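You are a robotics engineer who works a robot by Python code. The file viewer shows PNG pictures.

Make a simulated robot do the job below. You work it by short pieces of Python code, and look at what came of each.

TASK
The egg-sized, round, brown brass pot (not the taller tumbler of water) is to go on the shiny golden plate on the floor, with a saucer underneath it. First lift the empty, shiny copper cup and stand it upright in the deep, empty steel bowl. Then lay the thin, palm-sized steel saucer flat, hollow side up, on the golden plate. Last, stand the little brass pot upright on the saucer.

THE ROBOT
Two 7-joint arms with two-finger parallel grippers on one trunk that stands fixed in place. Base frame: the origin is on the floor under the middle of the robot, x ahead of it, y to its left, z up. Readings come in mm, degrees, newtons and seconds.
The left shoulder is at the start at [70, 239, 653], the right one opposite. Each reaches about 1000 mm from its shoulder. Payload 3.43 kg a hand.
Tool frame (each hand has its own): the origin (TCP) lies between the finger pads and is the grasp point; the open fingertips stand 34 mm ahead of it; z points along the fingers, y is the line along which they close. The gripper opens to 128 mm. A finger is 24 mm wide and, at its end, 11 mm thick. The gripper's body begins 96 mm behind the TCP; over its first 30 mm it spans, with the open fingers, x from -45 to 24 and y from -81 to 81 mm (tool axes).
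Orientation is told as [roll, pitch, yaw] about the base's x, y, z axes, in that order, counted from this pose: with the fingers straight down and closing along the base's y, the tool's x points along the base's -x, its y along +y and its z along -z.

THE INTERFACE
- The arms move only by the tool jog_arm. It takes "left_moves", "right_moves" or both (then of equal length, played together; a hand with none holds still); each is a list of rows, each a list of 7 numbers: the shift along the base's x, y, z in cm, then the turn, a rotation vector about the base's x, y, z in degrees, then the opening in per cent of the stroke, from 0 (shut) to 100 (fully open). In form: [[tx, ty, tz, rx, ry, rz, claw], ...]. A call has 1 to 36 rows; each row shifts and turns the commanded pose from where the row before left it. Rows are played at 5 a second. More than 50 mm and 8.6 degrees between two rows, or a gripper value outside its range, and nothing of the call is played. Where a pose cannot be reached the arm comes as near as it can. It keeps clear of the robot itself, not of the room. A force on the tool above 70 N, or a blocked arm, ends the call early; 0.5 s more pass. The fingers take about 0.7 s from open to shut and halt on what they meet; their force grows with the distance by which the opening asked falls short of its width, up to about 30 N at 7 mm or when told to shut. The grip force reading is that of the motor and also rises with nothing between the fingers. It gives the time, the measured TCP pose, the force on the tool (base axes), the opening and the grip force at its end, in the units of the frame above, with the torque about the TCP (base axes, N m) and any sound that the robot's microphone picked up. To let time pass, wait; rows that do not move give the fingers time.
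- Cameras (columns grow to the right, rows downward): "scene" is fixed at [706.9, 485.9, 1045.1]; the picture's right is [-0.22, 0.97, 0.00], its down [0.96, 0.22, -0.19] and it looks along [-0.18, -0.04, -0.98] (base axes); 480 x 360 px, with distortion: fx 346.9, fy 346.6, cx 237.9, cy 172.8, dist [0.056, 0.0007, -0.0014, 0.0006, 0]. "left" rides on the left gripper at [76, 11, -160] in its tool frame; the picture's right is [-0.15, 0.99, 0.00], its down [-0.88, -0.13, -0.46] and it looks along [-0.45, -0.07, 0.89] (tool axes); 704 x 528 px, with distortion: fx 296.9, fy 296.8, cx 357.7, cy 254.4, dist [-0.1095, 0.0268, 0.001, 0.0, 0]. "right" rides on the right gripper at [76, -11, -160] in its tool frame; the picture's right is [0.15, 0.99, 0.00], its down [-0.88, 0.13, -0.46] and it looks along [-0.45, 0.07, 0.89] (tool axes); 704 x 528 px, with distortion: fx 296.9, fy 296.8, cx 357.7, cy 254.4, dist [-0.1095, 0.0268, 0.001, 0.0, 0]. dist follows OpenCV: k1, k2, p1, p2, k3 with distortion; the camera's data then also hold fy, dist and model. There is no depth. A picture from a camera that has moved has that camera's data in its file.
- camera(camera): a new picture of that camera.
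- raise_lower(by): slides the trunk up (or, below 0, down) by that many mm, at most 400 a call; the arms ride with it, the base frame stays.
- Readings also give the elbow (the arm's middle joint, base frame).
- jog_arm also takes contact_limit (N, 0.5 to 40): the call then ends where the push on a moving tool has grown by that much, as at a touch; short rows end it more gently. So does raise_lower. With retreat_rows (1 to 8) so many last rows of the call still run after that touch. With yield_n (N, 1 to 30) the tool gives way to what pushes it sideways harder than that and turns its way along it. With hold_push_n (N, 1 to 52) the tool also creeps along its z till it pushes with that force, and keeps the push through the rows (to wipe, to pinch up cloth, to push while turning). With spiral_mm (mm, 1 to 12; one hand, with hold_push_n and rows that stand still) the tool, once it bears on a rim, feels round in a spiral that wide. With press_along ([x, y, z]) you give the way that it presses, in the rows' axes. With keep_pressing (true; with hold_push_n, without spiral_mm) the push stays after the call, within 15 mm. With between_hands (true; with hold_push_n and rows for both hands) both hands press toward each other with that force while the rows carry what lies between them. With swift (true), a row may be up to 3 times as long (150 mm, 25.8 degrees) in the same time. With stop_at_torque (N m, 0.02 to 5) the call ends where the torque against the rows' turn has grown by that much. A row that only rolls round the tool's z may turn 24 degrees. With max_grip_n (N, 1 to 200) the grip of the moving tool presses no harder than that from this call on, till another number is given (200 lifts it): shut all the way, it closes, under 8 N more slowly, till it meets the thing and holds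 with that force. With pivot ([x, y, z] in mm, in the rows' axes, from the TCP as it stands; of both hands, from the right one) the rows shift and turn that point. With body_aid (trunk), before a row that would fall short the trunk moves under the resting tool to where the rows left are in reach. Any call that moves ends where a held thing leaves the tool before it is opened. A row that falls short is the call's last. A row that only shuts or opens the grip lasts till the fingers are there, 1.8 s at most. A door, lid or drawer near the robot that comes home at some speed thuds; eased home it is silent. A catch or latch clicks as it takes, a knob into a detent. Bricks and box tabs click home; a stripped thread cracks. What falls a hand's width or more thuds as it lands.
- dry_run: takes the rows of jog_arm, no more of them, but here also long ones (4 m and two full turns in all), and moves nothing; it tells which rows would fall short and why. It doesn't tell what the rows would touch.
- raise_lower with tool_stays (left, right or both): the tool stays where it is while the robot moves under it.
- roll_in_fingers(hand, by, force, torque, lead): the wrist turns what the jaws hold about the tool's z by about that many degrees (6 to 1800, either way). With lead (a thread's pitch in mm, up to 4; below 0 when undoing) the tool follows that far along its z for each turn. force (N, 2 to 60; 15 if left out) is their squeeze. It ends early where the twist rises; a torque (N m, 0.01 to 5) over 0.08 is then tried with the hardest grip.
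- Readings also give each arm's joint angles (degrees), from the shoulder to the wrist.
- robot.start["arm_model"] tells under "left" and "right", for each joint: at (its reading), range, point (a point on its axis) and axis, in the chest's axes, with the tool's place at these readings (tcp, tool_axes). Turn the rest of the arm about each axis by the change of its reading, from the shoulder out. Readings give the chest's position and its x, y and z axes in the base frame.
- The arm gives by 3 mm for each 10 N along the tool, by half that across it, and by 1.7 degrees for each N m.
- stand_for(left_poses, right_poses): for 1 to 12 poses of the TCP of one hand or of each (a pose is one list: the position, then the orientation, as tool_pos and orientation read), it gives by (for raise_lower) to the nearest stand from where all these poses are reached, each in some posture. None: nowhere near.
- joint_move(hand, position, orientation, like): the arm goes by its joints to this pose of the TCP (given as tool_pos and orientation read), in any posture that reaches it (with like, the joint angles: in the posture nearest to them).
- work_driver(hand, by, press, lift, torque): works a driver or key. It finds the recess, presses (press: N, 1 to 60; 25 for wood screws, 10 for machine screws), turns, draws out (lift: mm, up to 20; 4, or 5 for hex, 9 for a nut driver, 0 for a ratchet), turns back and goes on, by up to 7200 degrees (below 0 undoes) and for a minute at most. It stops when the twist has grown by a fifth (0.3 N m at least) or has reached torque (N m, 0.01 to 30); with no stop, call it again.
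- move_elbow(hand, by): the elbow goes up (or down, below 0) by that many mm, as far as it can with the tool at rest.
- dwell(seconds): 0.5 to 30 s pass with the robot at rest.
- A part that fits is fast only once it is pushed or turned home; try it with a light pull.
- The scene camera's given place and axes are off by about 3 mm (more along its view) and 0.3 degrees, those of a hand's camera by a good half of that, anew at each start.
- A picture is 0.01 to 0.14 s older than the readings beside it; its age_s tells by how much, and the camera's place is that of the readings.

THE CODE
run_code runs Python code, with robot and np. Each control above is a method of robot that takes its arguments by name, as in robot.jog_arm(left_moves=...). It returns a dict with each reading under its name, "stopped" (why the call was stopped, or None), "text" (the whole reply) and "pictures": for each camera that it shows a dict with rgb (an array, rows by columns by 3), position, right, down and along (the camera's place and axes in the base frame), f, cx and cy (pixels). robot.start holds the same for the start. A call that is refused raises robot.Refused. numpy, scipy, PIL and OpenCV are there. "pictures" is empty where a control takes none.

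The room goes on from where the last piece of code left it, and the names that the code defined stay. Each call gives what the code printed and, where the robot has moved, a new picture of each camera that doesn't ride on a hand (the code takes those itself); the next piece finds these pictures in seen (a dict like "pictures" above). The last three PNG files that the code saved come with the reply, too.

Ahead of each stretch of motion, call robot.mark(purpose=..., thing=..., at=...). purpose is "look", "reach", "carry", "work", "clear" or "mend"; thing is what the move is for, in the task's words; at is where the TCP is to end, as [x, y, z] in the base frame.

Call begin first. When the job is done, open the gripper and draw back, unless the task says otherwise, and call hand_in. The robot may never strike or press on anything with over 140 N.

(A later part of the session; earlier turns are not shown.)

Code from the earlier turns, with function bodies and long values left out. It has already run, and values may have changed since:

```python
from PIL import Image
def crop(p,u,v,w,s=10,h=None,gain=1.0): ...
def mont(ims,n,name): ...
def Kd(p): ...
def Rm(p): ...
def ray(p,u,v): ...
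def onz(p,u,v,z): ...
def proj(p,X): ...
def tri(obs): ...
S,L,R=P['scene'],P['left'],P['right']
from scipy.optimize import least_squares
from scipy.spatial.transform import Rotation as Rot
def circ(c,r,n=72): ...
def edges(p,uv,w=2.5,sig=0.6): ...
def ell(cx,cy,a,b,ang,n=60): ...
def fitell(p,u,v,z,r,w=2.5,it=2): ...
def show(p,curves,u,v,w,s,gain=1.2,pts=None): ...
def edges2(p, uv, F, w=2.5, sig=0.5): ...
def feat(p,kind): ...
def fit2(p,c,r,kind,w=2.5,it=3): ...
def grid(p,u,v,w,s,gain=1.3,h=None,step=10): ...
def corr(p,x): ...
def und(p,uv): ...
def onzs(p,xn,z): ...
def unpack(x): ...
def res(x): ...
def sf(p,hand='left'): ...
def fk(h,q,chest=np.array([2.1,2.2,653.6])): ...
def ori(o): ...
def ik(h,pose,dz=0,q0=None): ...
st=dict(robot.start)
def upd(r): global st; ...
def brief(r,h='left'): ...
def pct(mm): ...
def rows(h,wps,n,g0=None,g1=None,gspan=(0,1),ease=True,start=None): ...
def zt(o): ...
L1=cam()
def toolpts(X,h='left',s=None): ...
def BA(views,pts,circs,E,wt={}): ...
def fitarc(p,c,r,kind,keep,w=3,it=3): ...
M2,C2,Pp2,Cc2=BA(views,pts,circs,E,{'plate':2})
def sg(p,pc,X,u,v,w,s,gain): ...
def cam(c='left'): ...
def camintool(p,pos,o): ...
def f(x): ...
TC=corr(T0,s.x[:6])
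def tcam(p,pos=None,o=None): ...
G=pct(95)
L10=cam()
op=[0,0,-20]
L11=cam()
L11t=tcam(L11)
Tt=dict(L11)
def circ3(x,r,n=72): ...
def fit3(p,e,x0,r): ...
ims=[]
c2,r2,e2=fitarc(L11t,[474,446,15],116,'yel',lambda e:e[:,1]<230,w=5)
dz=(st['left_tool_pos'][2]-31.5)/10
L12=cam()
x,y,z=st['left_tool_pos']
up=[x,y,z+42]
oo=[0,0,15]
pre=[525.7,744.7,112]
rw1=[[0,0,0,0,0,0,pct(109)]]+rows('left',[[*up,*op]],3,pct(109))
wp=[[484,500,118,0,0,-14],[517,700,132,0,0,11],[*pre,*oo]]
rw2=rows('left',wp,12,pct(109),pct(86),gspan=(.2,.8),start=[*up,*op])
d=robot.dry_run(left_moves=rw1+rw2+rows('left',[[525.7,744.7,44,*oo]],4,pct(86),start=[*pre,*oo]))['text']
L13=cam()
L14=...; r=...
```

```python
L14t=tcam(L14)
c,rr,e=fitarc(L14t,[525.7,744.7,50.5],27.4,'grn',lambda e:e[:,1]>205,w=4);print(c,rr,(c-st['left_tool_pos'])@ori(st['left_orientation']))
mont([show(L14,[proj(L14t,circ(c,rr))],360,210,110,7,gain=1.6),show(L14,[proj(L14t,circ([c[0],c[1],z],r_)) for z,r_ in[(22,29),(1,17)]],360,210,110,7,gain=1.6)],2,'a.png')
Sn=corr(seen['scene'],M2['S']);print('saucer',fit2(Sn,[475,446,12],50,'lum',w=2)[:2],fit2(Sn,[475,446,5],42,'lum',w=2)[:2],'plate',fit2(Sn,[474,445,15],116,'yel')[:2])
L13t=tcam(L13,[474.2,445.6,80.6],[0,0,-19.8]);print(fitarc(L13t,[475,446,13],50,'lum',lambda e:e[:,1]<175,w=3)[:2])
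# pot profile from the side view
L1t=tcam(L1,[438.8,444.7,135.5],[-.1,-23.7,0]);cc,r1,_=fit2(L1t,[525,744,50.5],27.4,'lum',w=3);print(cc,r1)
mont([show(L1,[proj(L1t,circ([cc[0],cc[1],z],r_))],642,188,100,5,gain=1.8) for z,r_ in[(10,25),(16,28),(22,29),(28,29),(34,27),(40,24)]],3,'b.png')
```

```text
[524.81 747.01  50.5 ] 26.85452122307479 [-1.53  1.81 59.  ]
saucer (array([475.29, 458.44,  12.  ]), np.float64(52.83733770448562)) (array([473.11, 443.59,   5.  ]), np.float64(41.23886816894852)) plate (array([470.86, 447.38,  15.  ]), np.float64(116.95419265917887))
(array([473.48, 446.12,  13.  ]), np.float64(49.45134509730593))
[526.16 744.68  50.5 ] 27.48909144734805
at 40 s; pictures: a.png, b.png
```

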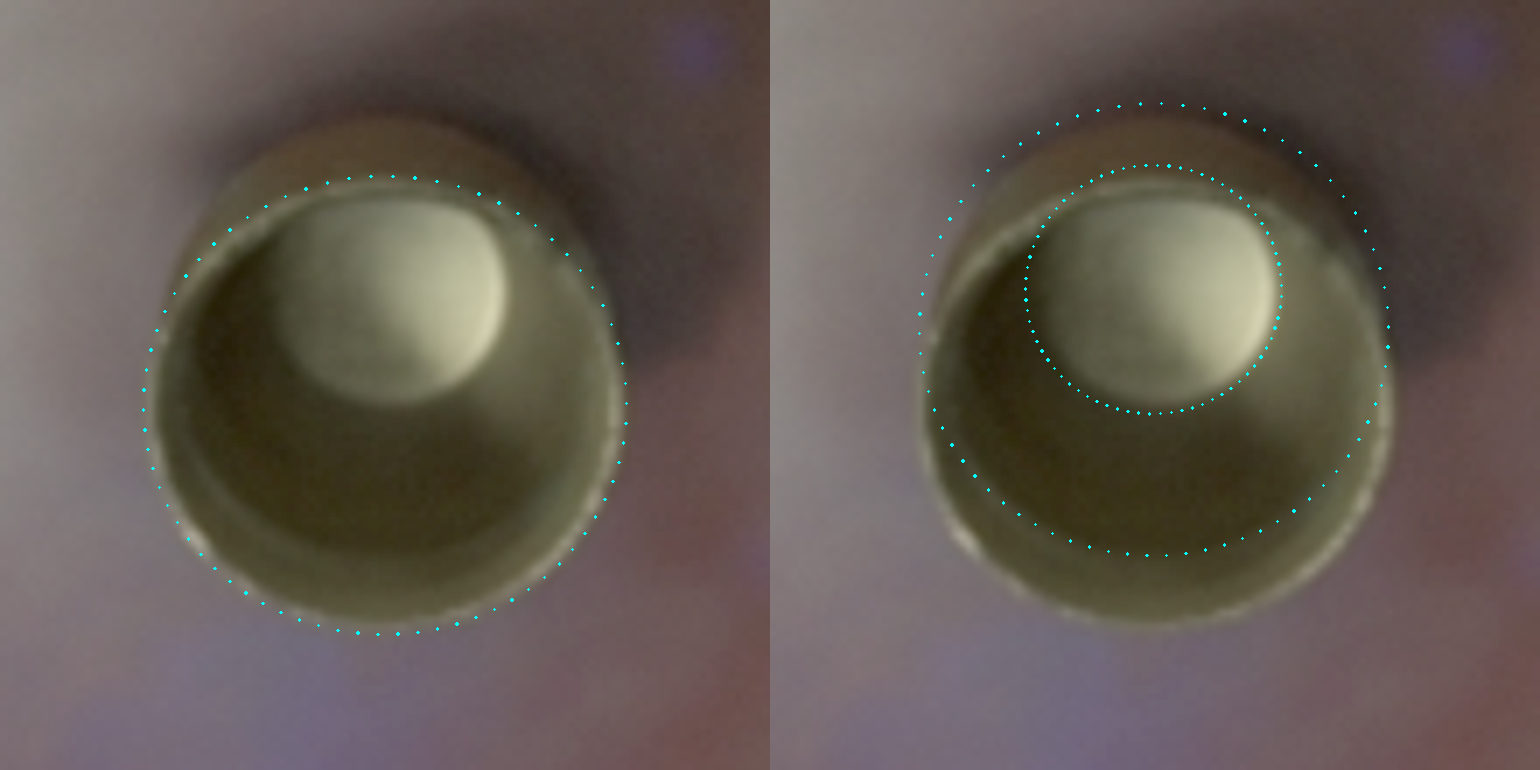

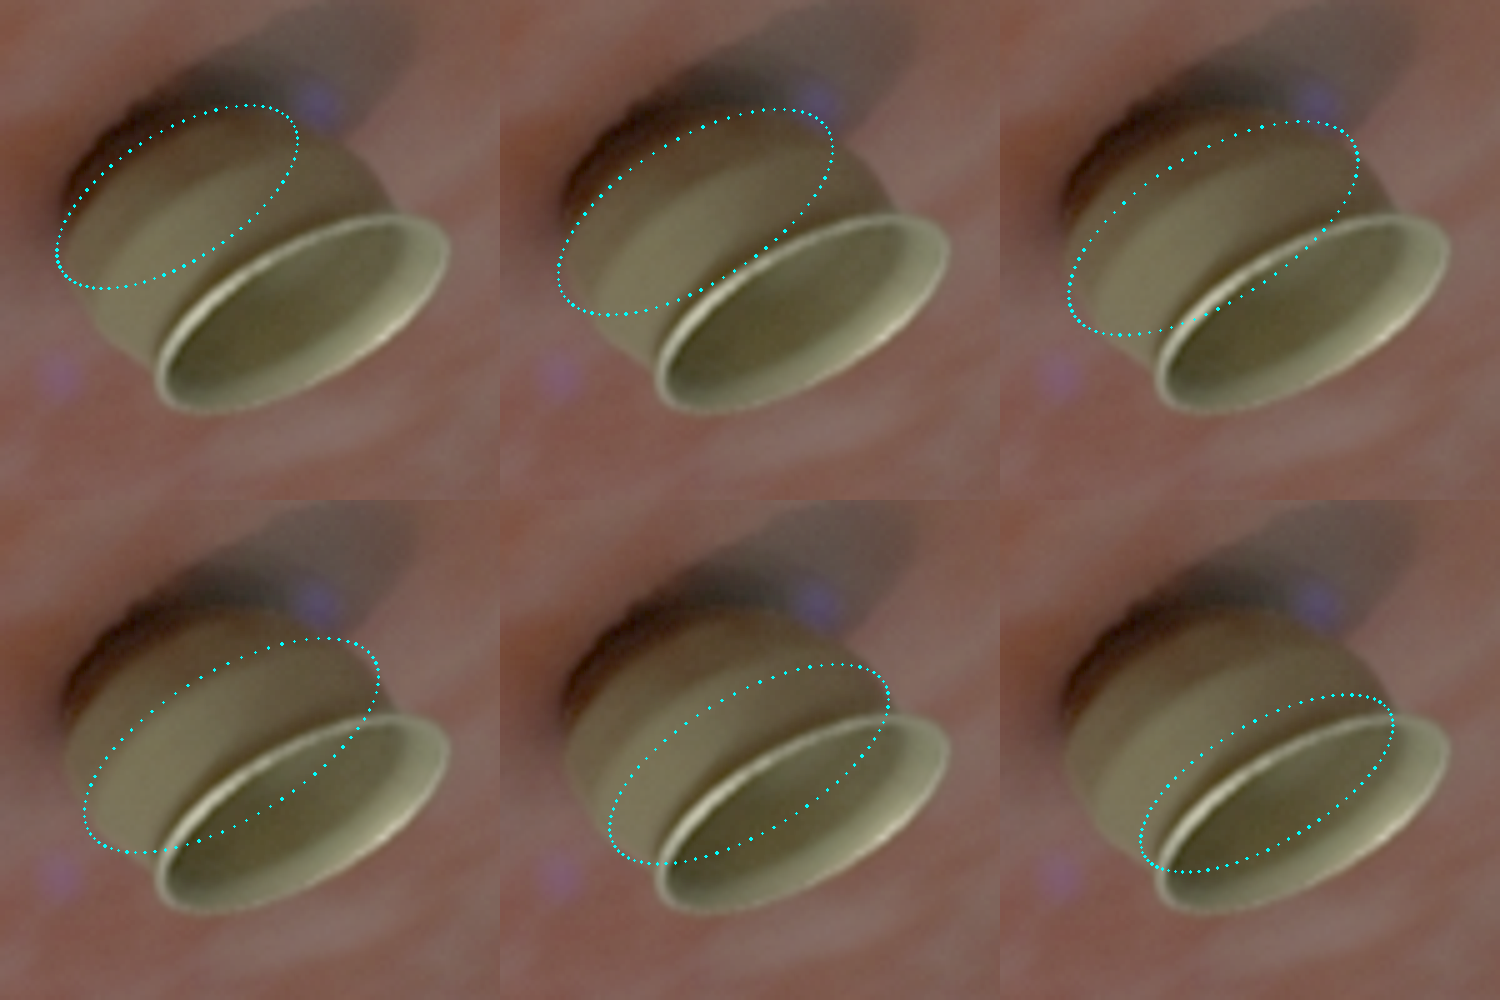

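```python
gp=[524.9,746.8,47.5]
robot.mark(purpose='reach',thing='brass pot',at=gp)
r=upd(robot.jog_arm(left_moves=rows('left',[[*gp,*oo]],5,pct(86),pct(74))));brief(r)
L15=cam();L15t=tcam(L15)
c,rr,e=fitarc(L15t,[524.8,747,50.5],26.8,'grn',lambda e:e[:,1]>240,w=5);t=(c-st['left_tool_pos'])@ori(st['left_orientation']);print(c,rr,t)
G=pct(51)
if abs(t[0])<4 and abs(t[1])<4 and not r['stopped']:
    r=upd(robot.jog_arm(left_moves=[[0,0,0,0,0,0,pct(62)],[0,0,0,0,0,0,G]],max_grip_n=14));brief(r)
L16=cam();Image.fromarray(L16['rgb']).resize((1408,1056),Image.BICUBIC).save('a.png')
```

```text
max step 1.75 0.04
t 41.8 stop None pos [525.7, 747.0, 47.1] ori [0.0, 0.0, 14.9] F [-0.4, -0.3, 0.9] T [0.03, -0.01, 0.0] gap 75.2 grip 0.1 q [37.3, 60.5, -37.3, 49.3, 69.7, -77.7, -5.5] chest [1.3, 0.5, 532.7]
[525.51 747.21  50.5 ] 26.39460352872459 [ 0.13  0.25 -3.4 ]
t 43.5 stop None pos [526.6, 746.3, 48.9] ori [-0.1, -0.2, 14.9] F [1.4, -0.1, 1.3] T [0.02, -0.01, 0.01] gap 51.7 grip 3.0 q [37.2, 60.6, -37.2, 49.6, 69.8, -77.7, -5.4] chest [1.3, 0.4, 532.7]
at 43 s; pictures: scene, a.png
```

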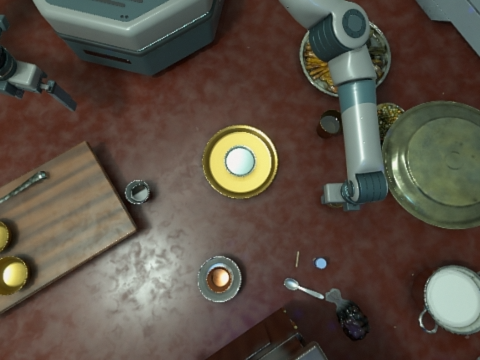

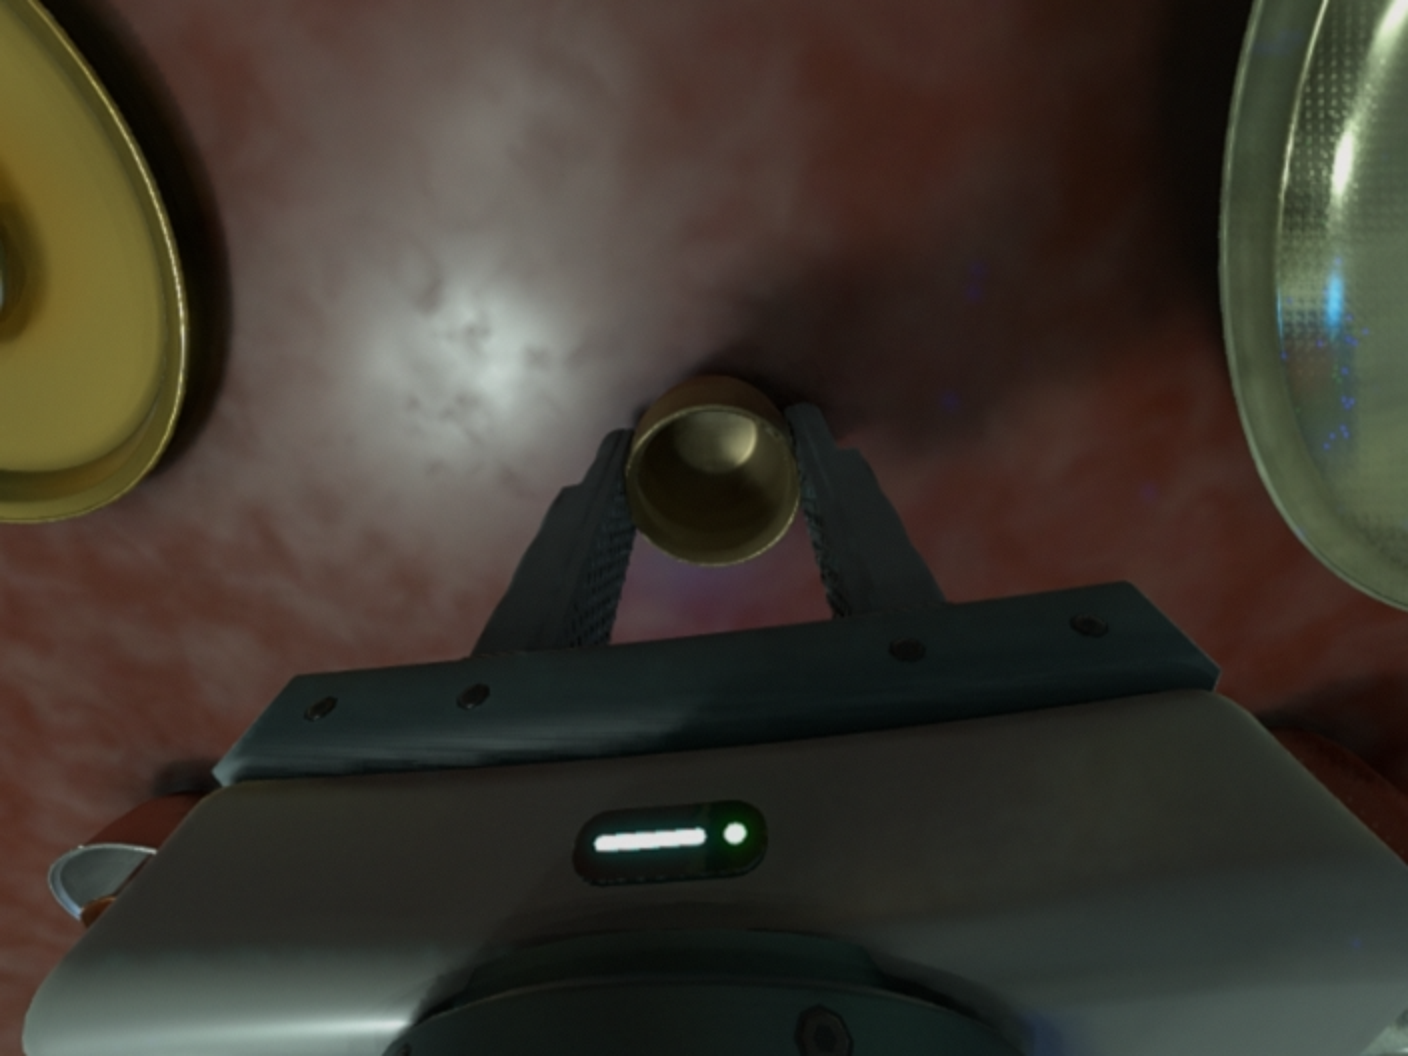

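```python
G=pct(46.5)
r=upd(robot.jog_arm(left_moves=[[0,0,0,0,0,0,G]],max_grip_n=14));brief(r)
L17=cam()
zp=st['left_tool_pos'][2]
d=np.abs(L17['rgb'][190:285,320:395].astype(float)-L16['rgb'][190:285,320:395]).mean();print('change',d)
if r['left_grip_force']>8 and r['left_finger_gap']>49 and d<8:
    of=[0,0,0]
    robot.mark(purpose='carry',thing='brass pot',at=[474.3,445.8,53])
    x,y,z=st['left_tool_pos']
    rw=rows('left',[[x-1,y-5,z+28,*oo],[512,665,112,0,0,11],[480,480,105,0,0,2],[474.3,445.8,70,*of]],13,G)
    r=upd(robot.jog_arm(left_moves=rw));brief(r)
L18=cam();Image.fromarray(L18['rgb']).resize((1408,1056),Image.BICUBIC).save('a.png')
```

```text
t 43.9 stop None pos [526.7, 746.5, 48.9] ori [-0.1, -0.1, 14.9] F [-1.0, -1.3, 1.4] T [0.02, 0.02, 0.01] gap 51.9 grip 11.9 q [37.4, 60.5, -37.2, 49.2, 69.7, -77.9, -5.6] chest [1.3, 0.4, 532.7]
change 2.447204678362573
max step 4.09 1.96
t 47.0 stop None pos [474.6, 446.1, 69.8] ori [0.3, -0.1, 0.2] F [0.9, 1.1, -0.3] T [0.01, -0.03, 0.02] gap 51.9 grip 12.0 q [26.6, 63.8, -43.9, 108.5, 62.7, -84.4, 35.6] chest [3.2, 1.4, 531.9]
at 47 s; pictures: scene, a.png
```

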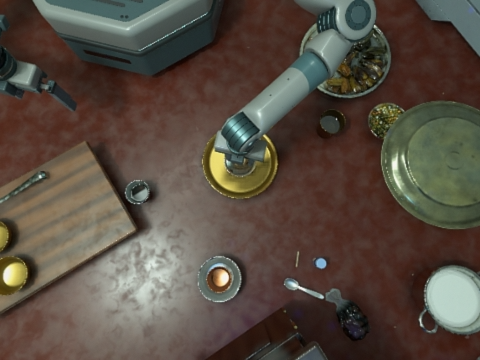

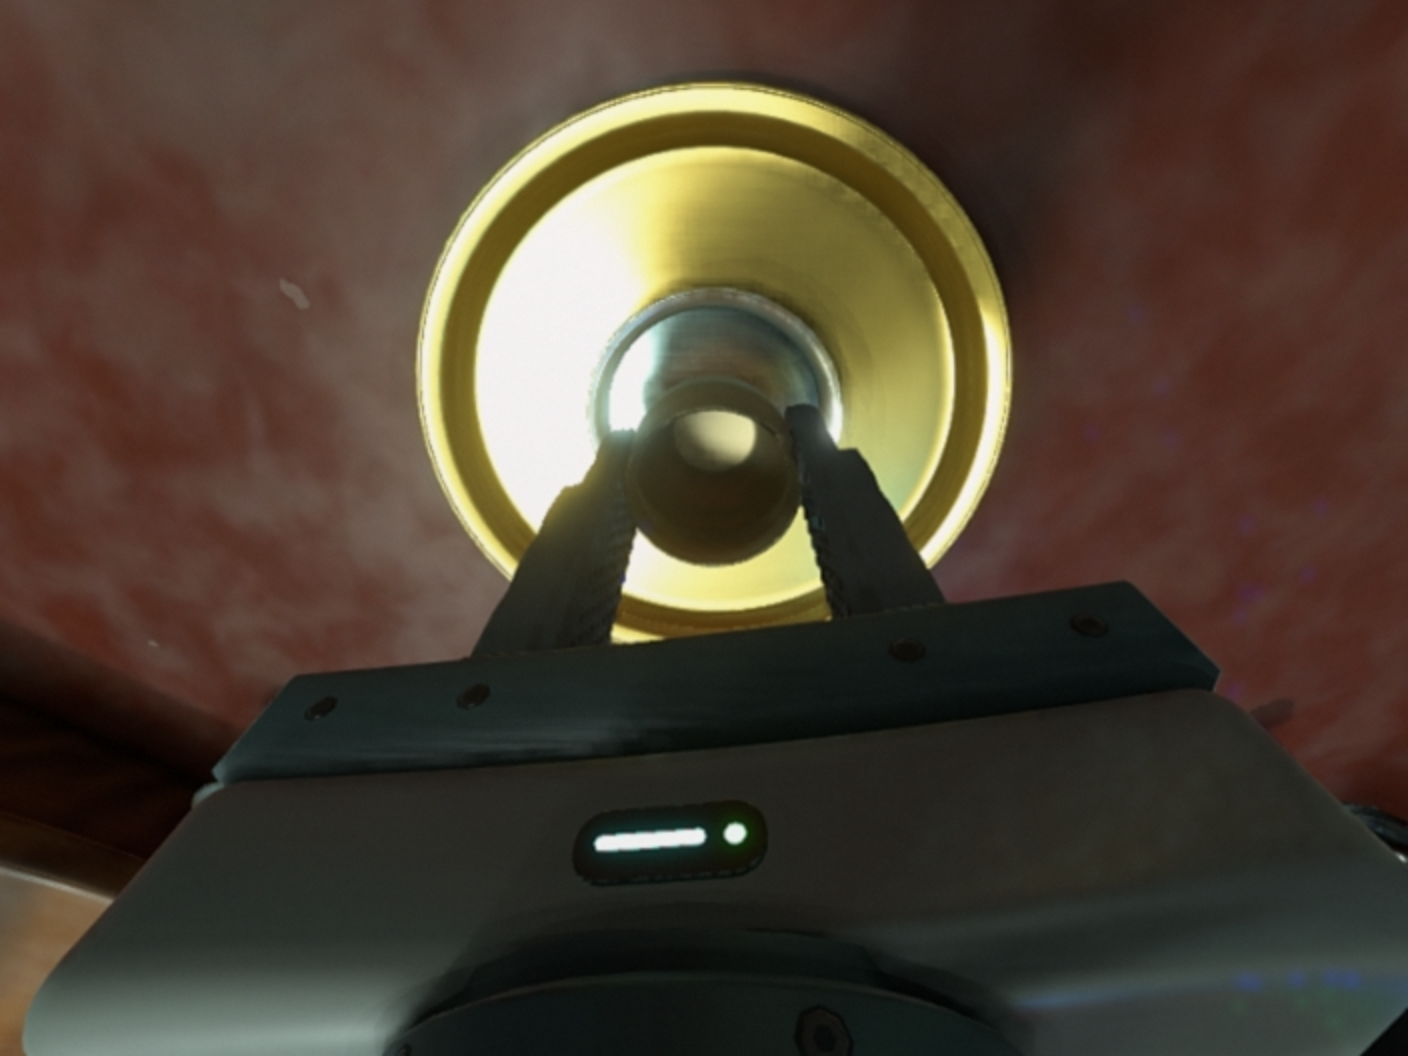

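```python
L18t=tcam(L18);c,rr,e=fitarc(L18t,[474.3,446,4.5],41.5,'dark',lambda e:e[:,1]<185,w=2,it=2);print(c,rr)
c2,r2,e2=fitarc(L18t,[474,446,15],116,'yel',lambda e:e[:,1]<230,w=5);print('plate',c2,r2)
dz=(st['left_tool_pos'][2]-46)/10
r=upd(robot.jog_arm(left_moves=[[0,0,-.5,0,0,0,G],[0,0,-.45,0,0,0,G]]+[[0,0,-(dz-.95)/7,0,0,0,G]]*7,contact_limit=2.5));brief(r)
L19=cam();Image.fromarray(L19['rgb']).resize((1408,1056),Image.BICUBIC).save('a.png')
```

```text
[476.19 448.8    4.5 ] 42.826550470181665
plate [474.77 446.46  15.  ] 115.83645685117627
t 48.8 stop stopped in row 6 (left hand): the force on the tool changed by as much as was asked; the commanded pose now lies on the row's line, as far along as the tool got pos [475.3, 447.3, 57.0] ori [0.2, -0.1, 0.3] F [1.2, -0.1, -1.0] T [-0.03, -0.01, -0.01] gap 51.9 grip 11.1 q [25.8, 63.1, -44.3, 107.4, 61.8, -83.2, 35.2] chest [3.2, 1.4, 531.9]
at 49 s; pictures: scene, a.png
```

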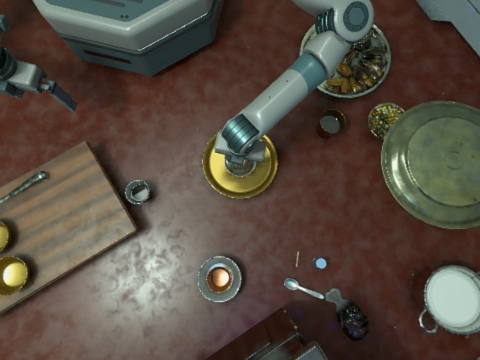

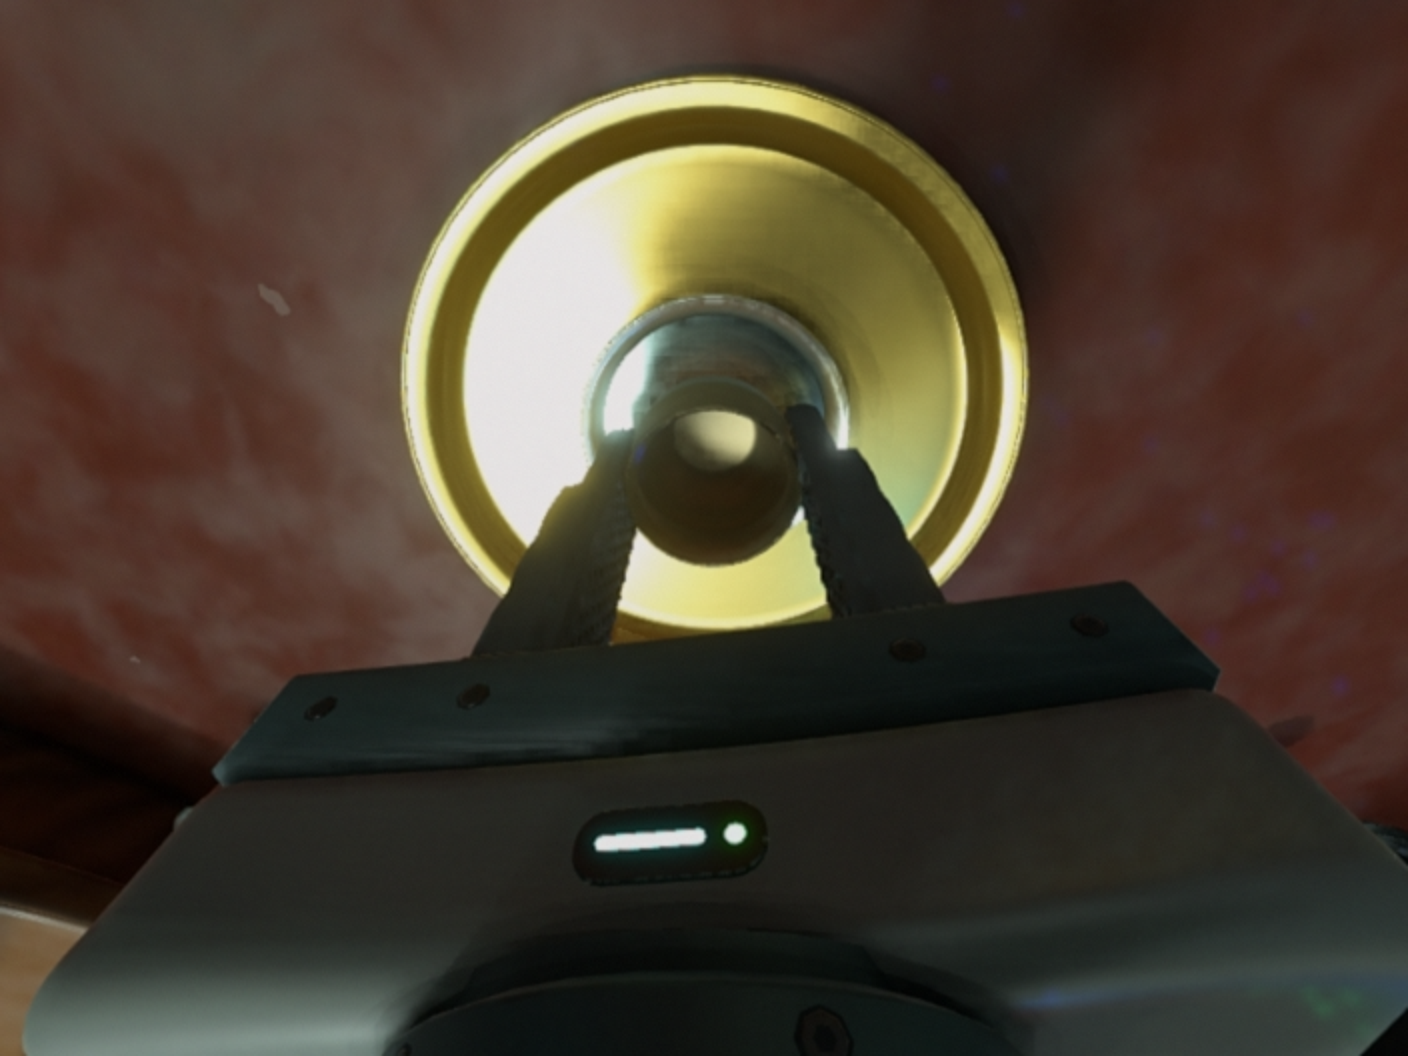

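```python
r=upd(robot.dwell(seconds=1.5));print(r['left_mean force'],r['left_tool_pos'],r['right_mean force'])
def ringz(p,z0,keepv,r0,kind,x0=(0,0)):
    T=dict(p);T.update({k:TC[k] for k in('position','right','down','along')})
    x=np.array([*x0,z0,0,0.])
    for w in (5,3,2):
        e=edges2(T,proj(T,circ3(x,r0,120)),feat(p,kind),w);e=e[e[:,1]<keepv];xn=und(T,e)
        def f(y):
            W=onzs(T,xn,y[2]);return np.hypot(W[:,0]-y[0],W[:,1]-y[1])-r0
        x[:3]=least_squares(f,x[:3],loss='soft_l1',f_scale=.3).x
    return x[:3]
for n,p,z in(('L11',L11,51.6),('L12',L12,38.6),('L13',L13,80.6),('L18',L18,69.8),('L19',L19,57.0)):
    x=ringz(p,z-15,235,116,'yel');print(n,x,'rim z',z-x[2])
```

```text
[0.28, 0.38, -0.05] [475.3, 447.4, 56.7] [0.01, 0.02, 0.18]
L11 [-1.99 -0.83 37.12] rim z 14.483929976138505
L12 [-0.65 -0.53 23.82] rim z 14.783366014331278
L13 [-0.84  0.59 65.3 ] rim z 15.302033936784369
L18 [-0.15 -0.15 55.13] rim z 14.667910629245014
L19 [-0.77 -0.07 42.33] rim z 14.671445831953164
at 50 s; pictures: scene
```

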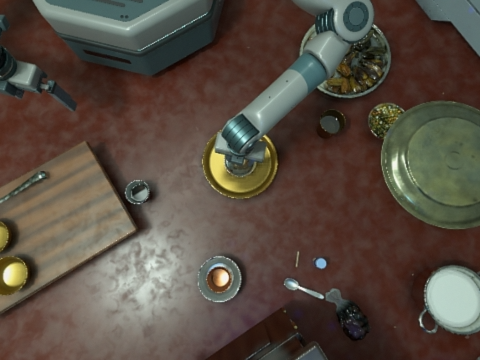

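```python
x,y,z=st['left_tool_pos']
end=[410,445,190]
robot.mark(purpose='clear',thing='brass pot',at=end)
rw=[[0,0,0,0,0,0,pct(70)]]+rows('left',[[x,y,z+45,0,0,0],[x-12,y,z+85,0,0,0],[*end,0,0,0]],8,pct(70),100,gspan=(.3,.9))
r=upd(robot.jog_arm(left_moves=rw));brief(r)
L20=cam();Image.fromarray(L20['rgb']).resize((1408,1056),Image.BICUBIC).save('a.png')
Sf=cam('scene')
m=Image.new('RGB',(1920,720));m.paste(Image.fromarray(S['rgb']).resize((960,720),Image.BICUBIC),(0,0));m.paste(Image.fromarray(Sf['rgb']).resize((960,720),Image.BICUBIC),(960,0));m.save('b.png')
mont([crop(Sf,240,160,90,7,gain=1.1),crop(Sf,220,279,70,9,gain=1.1),crop(L20,350,250,126,5)],3,'c.png')
```

```text
max step 2.85 0.18
t 52.9 stop None pos [407.8, 444.6, 189.7] ori [0.2, 0.0, -0.2] F [0.2, 0.7, 0.1] T [-0.02, 0.02, 0.0] gap 126.1 grip 0.1 q [26.7, 77.7, -37.8, 127.1, 74.6, -88.4, 43.8] chest [3.1, 1.4, 531.9]
at 53 s; pictures: scene, a.png, b.png, c.png
```

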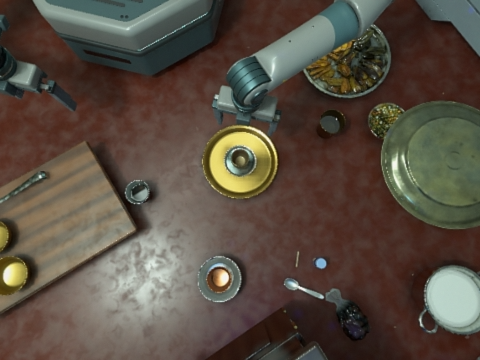

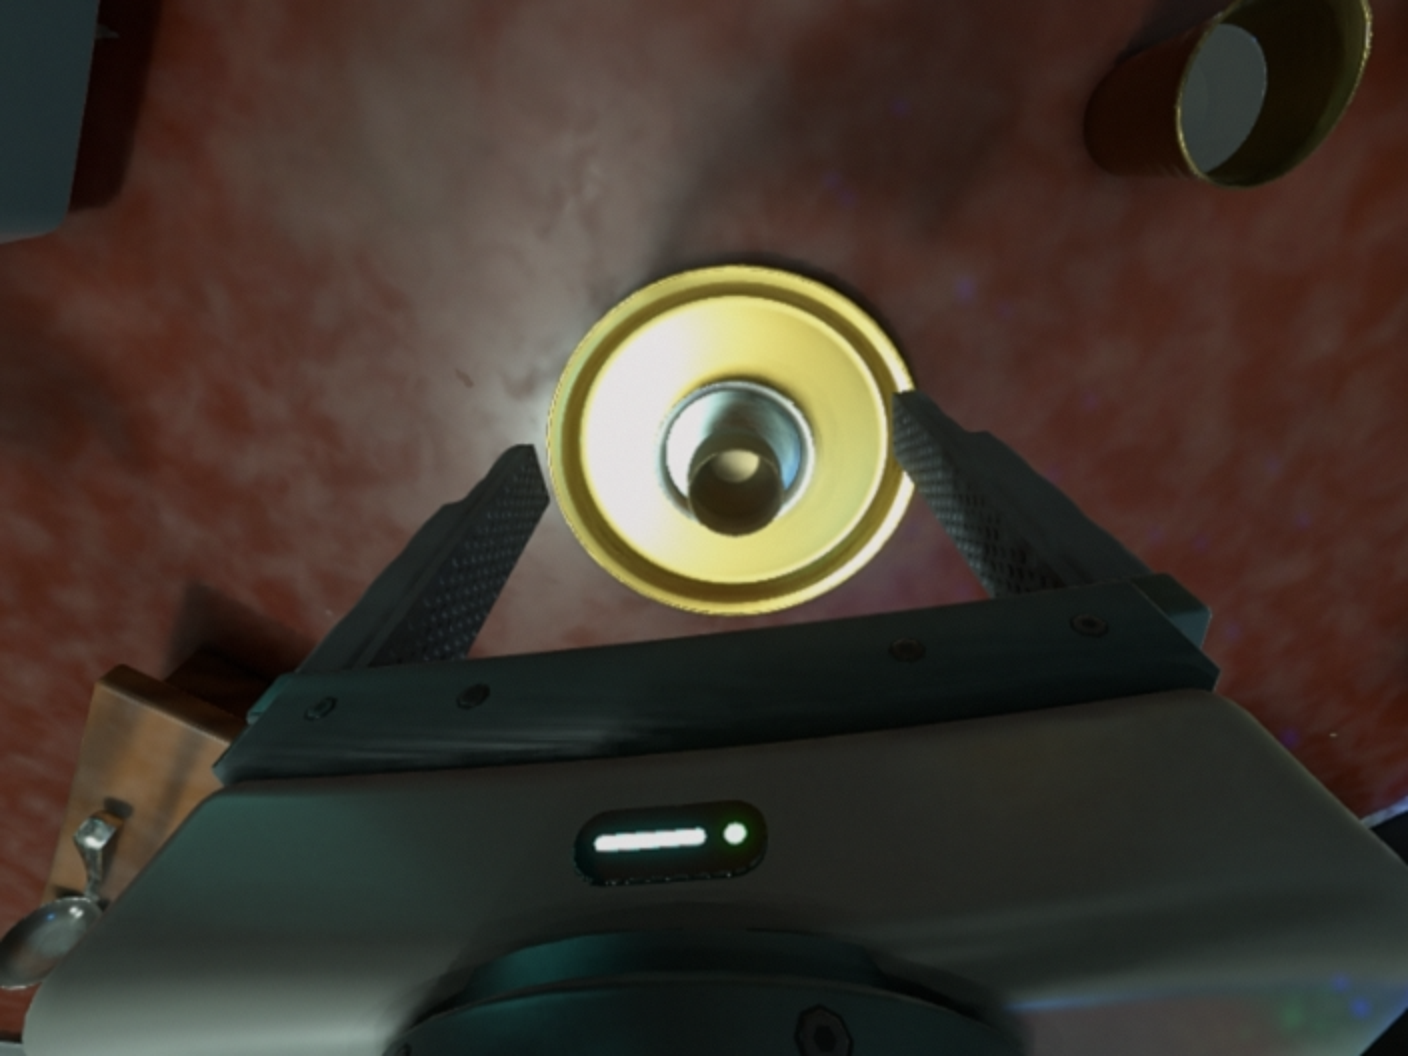

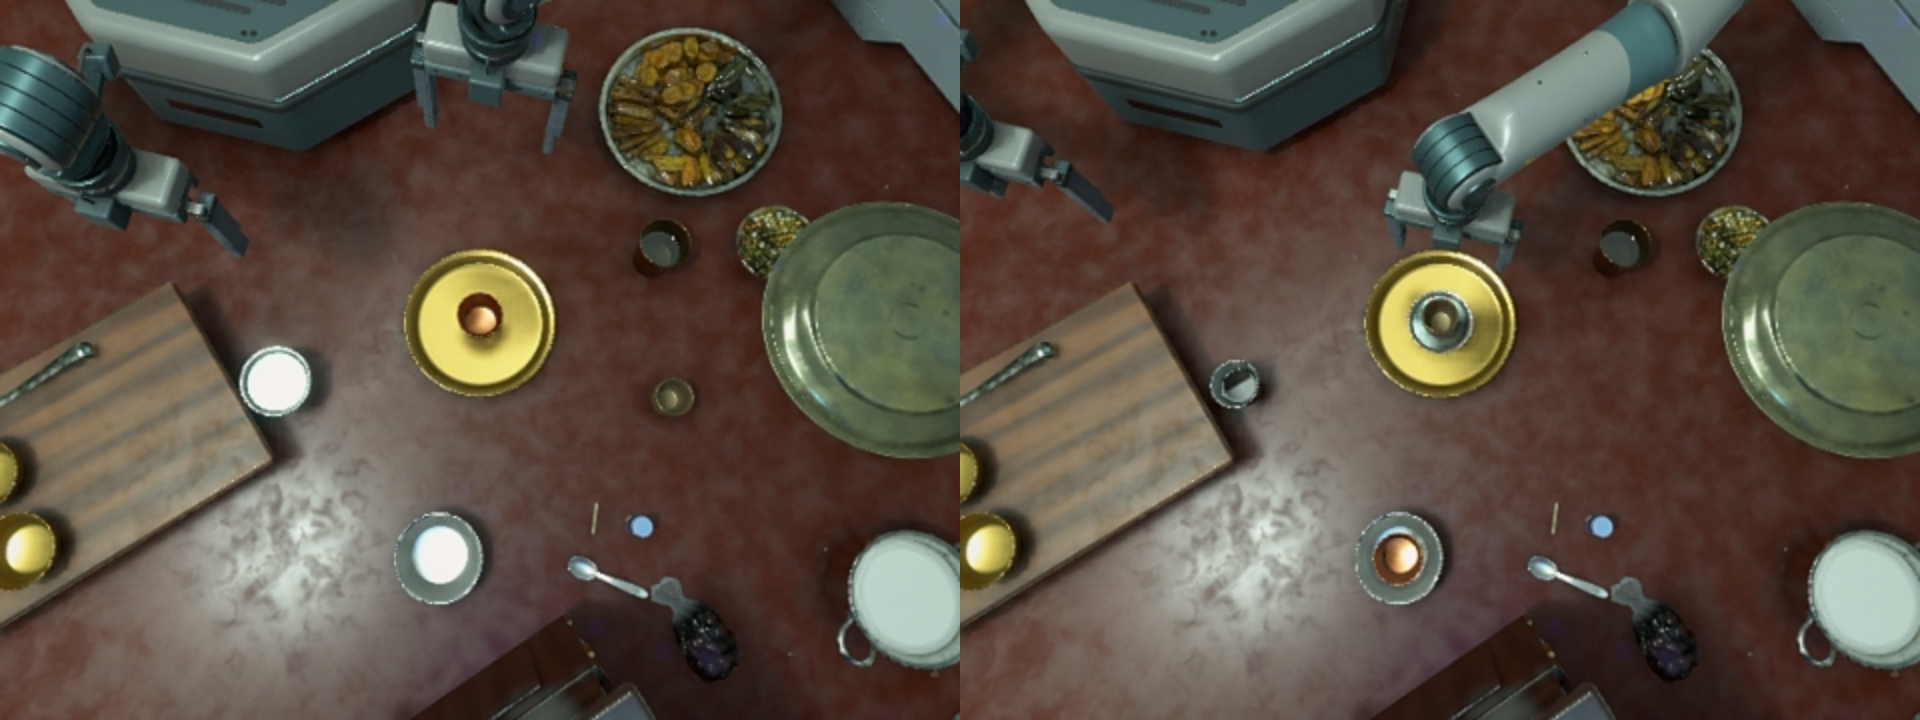

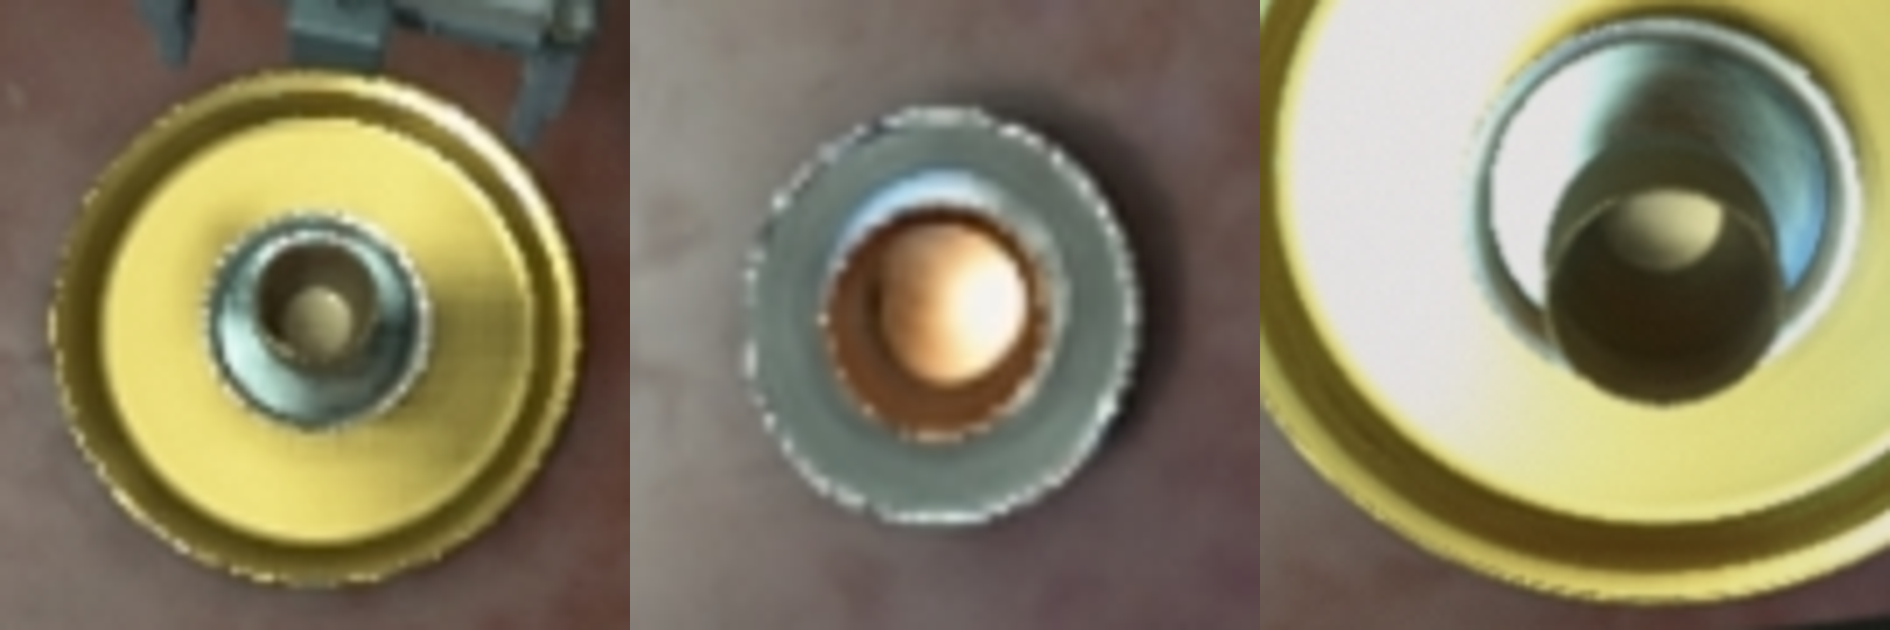

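Request:
hand_in()

```text
Handed in.
```

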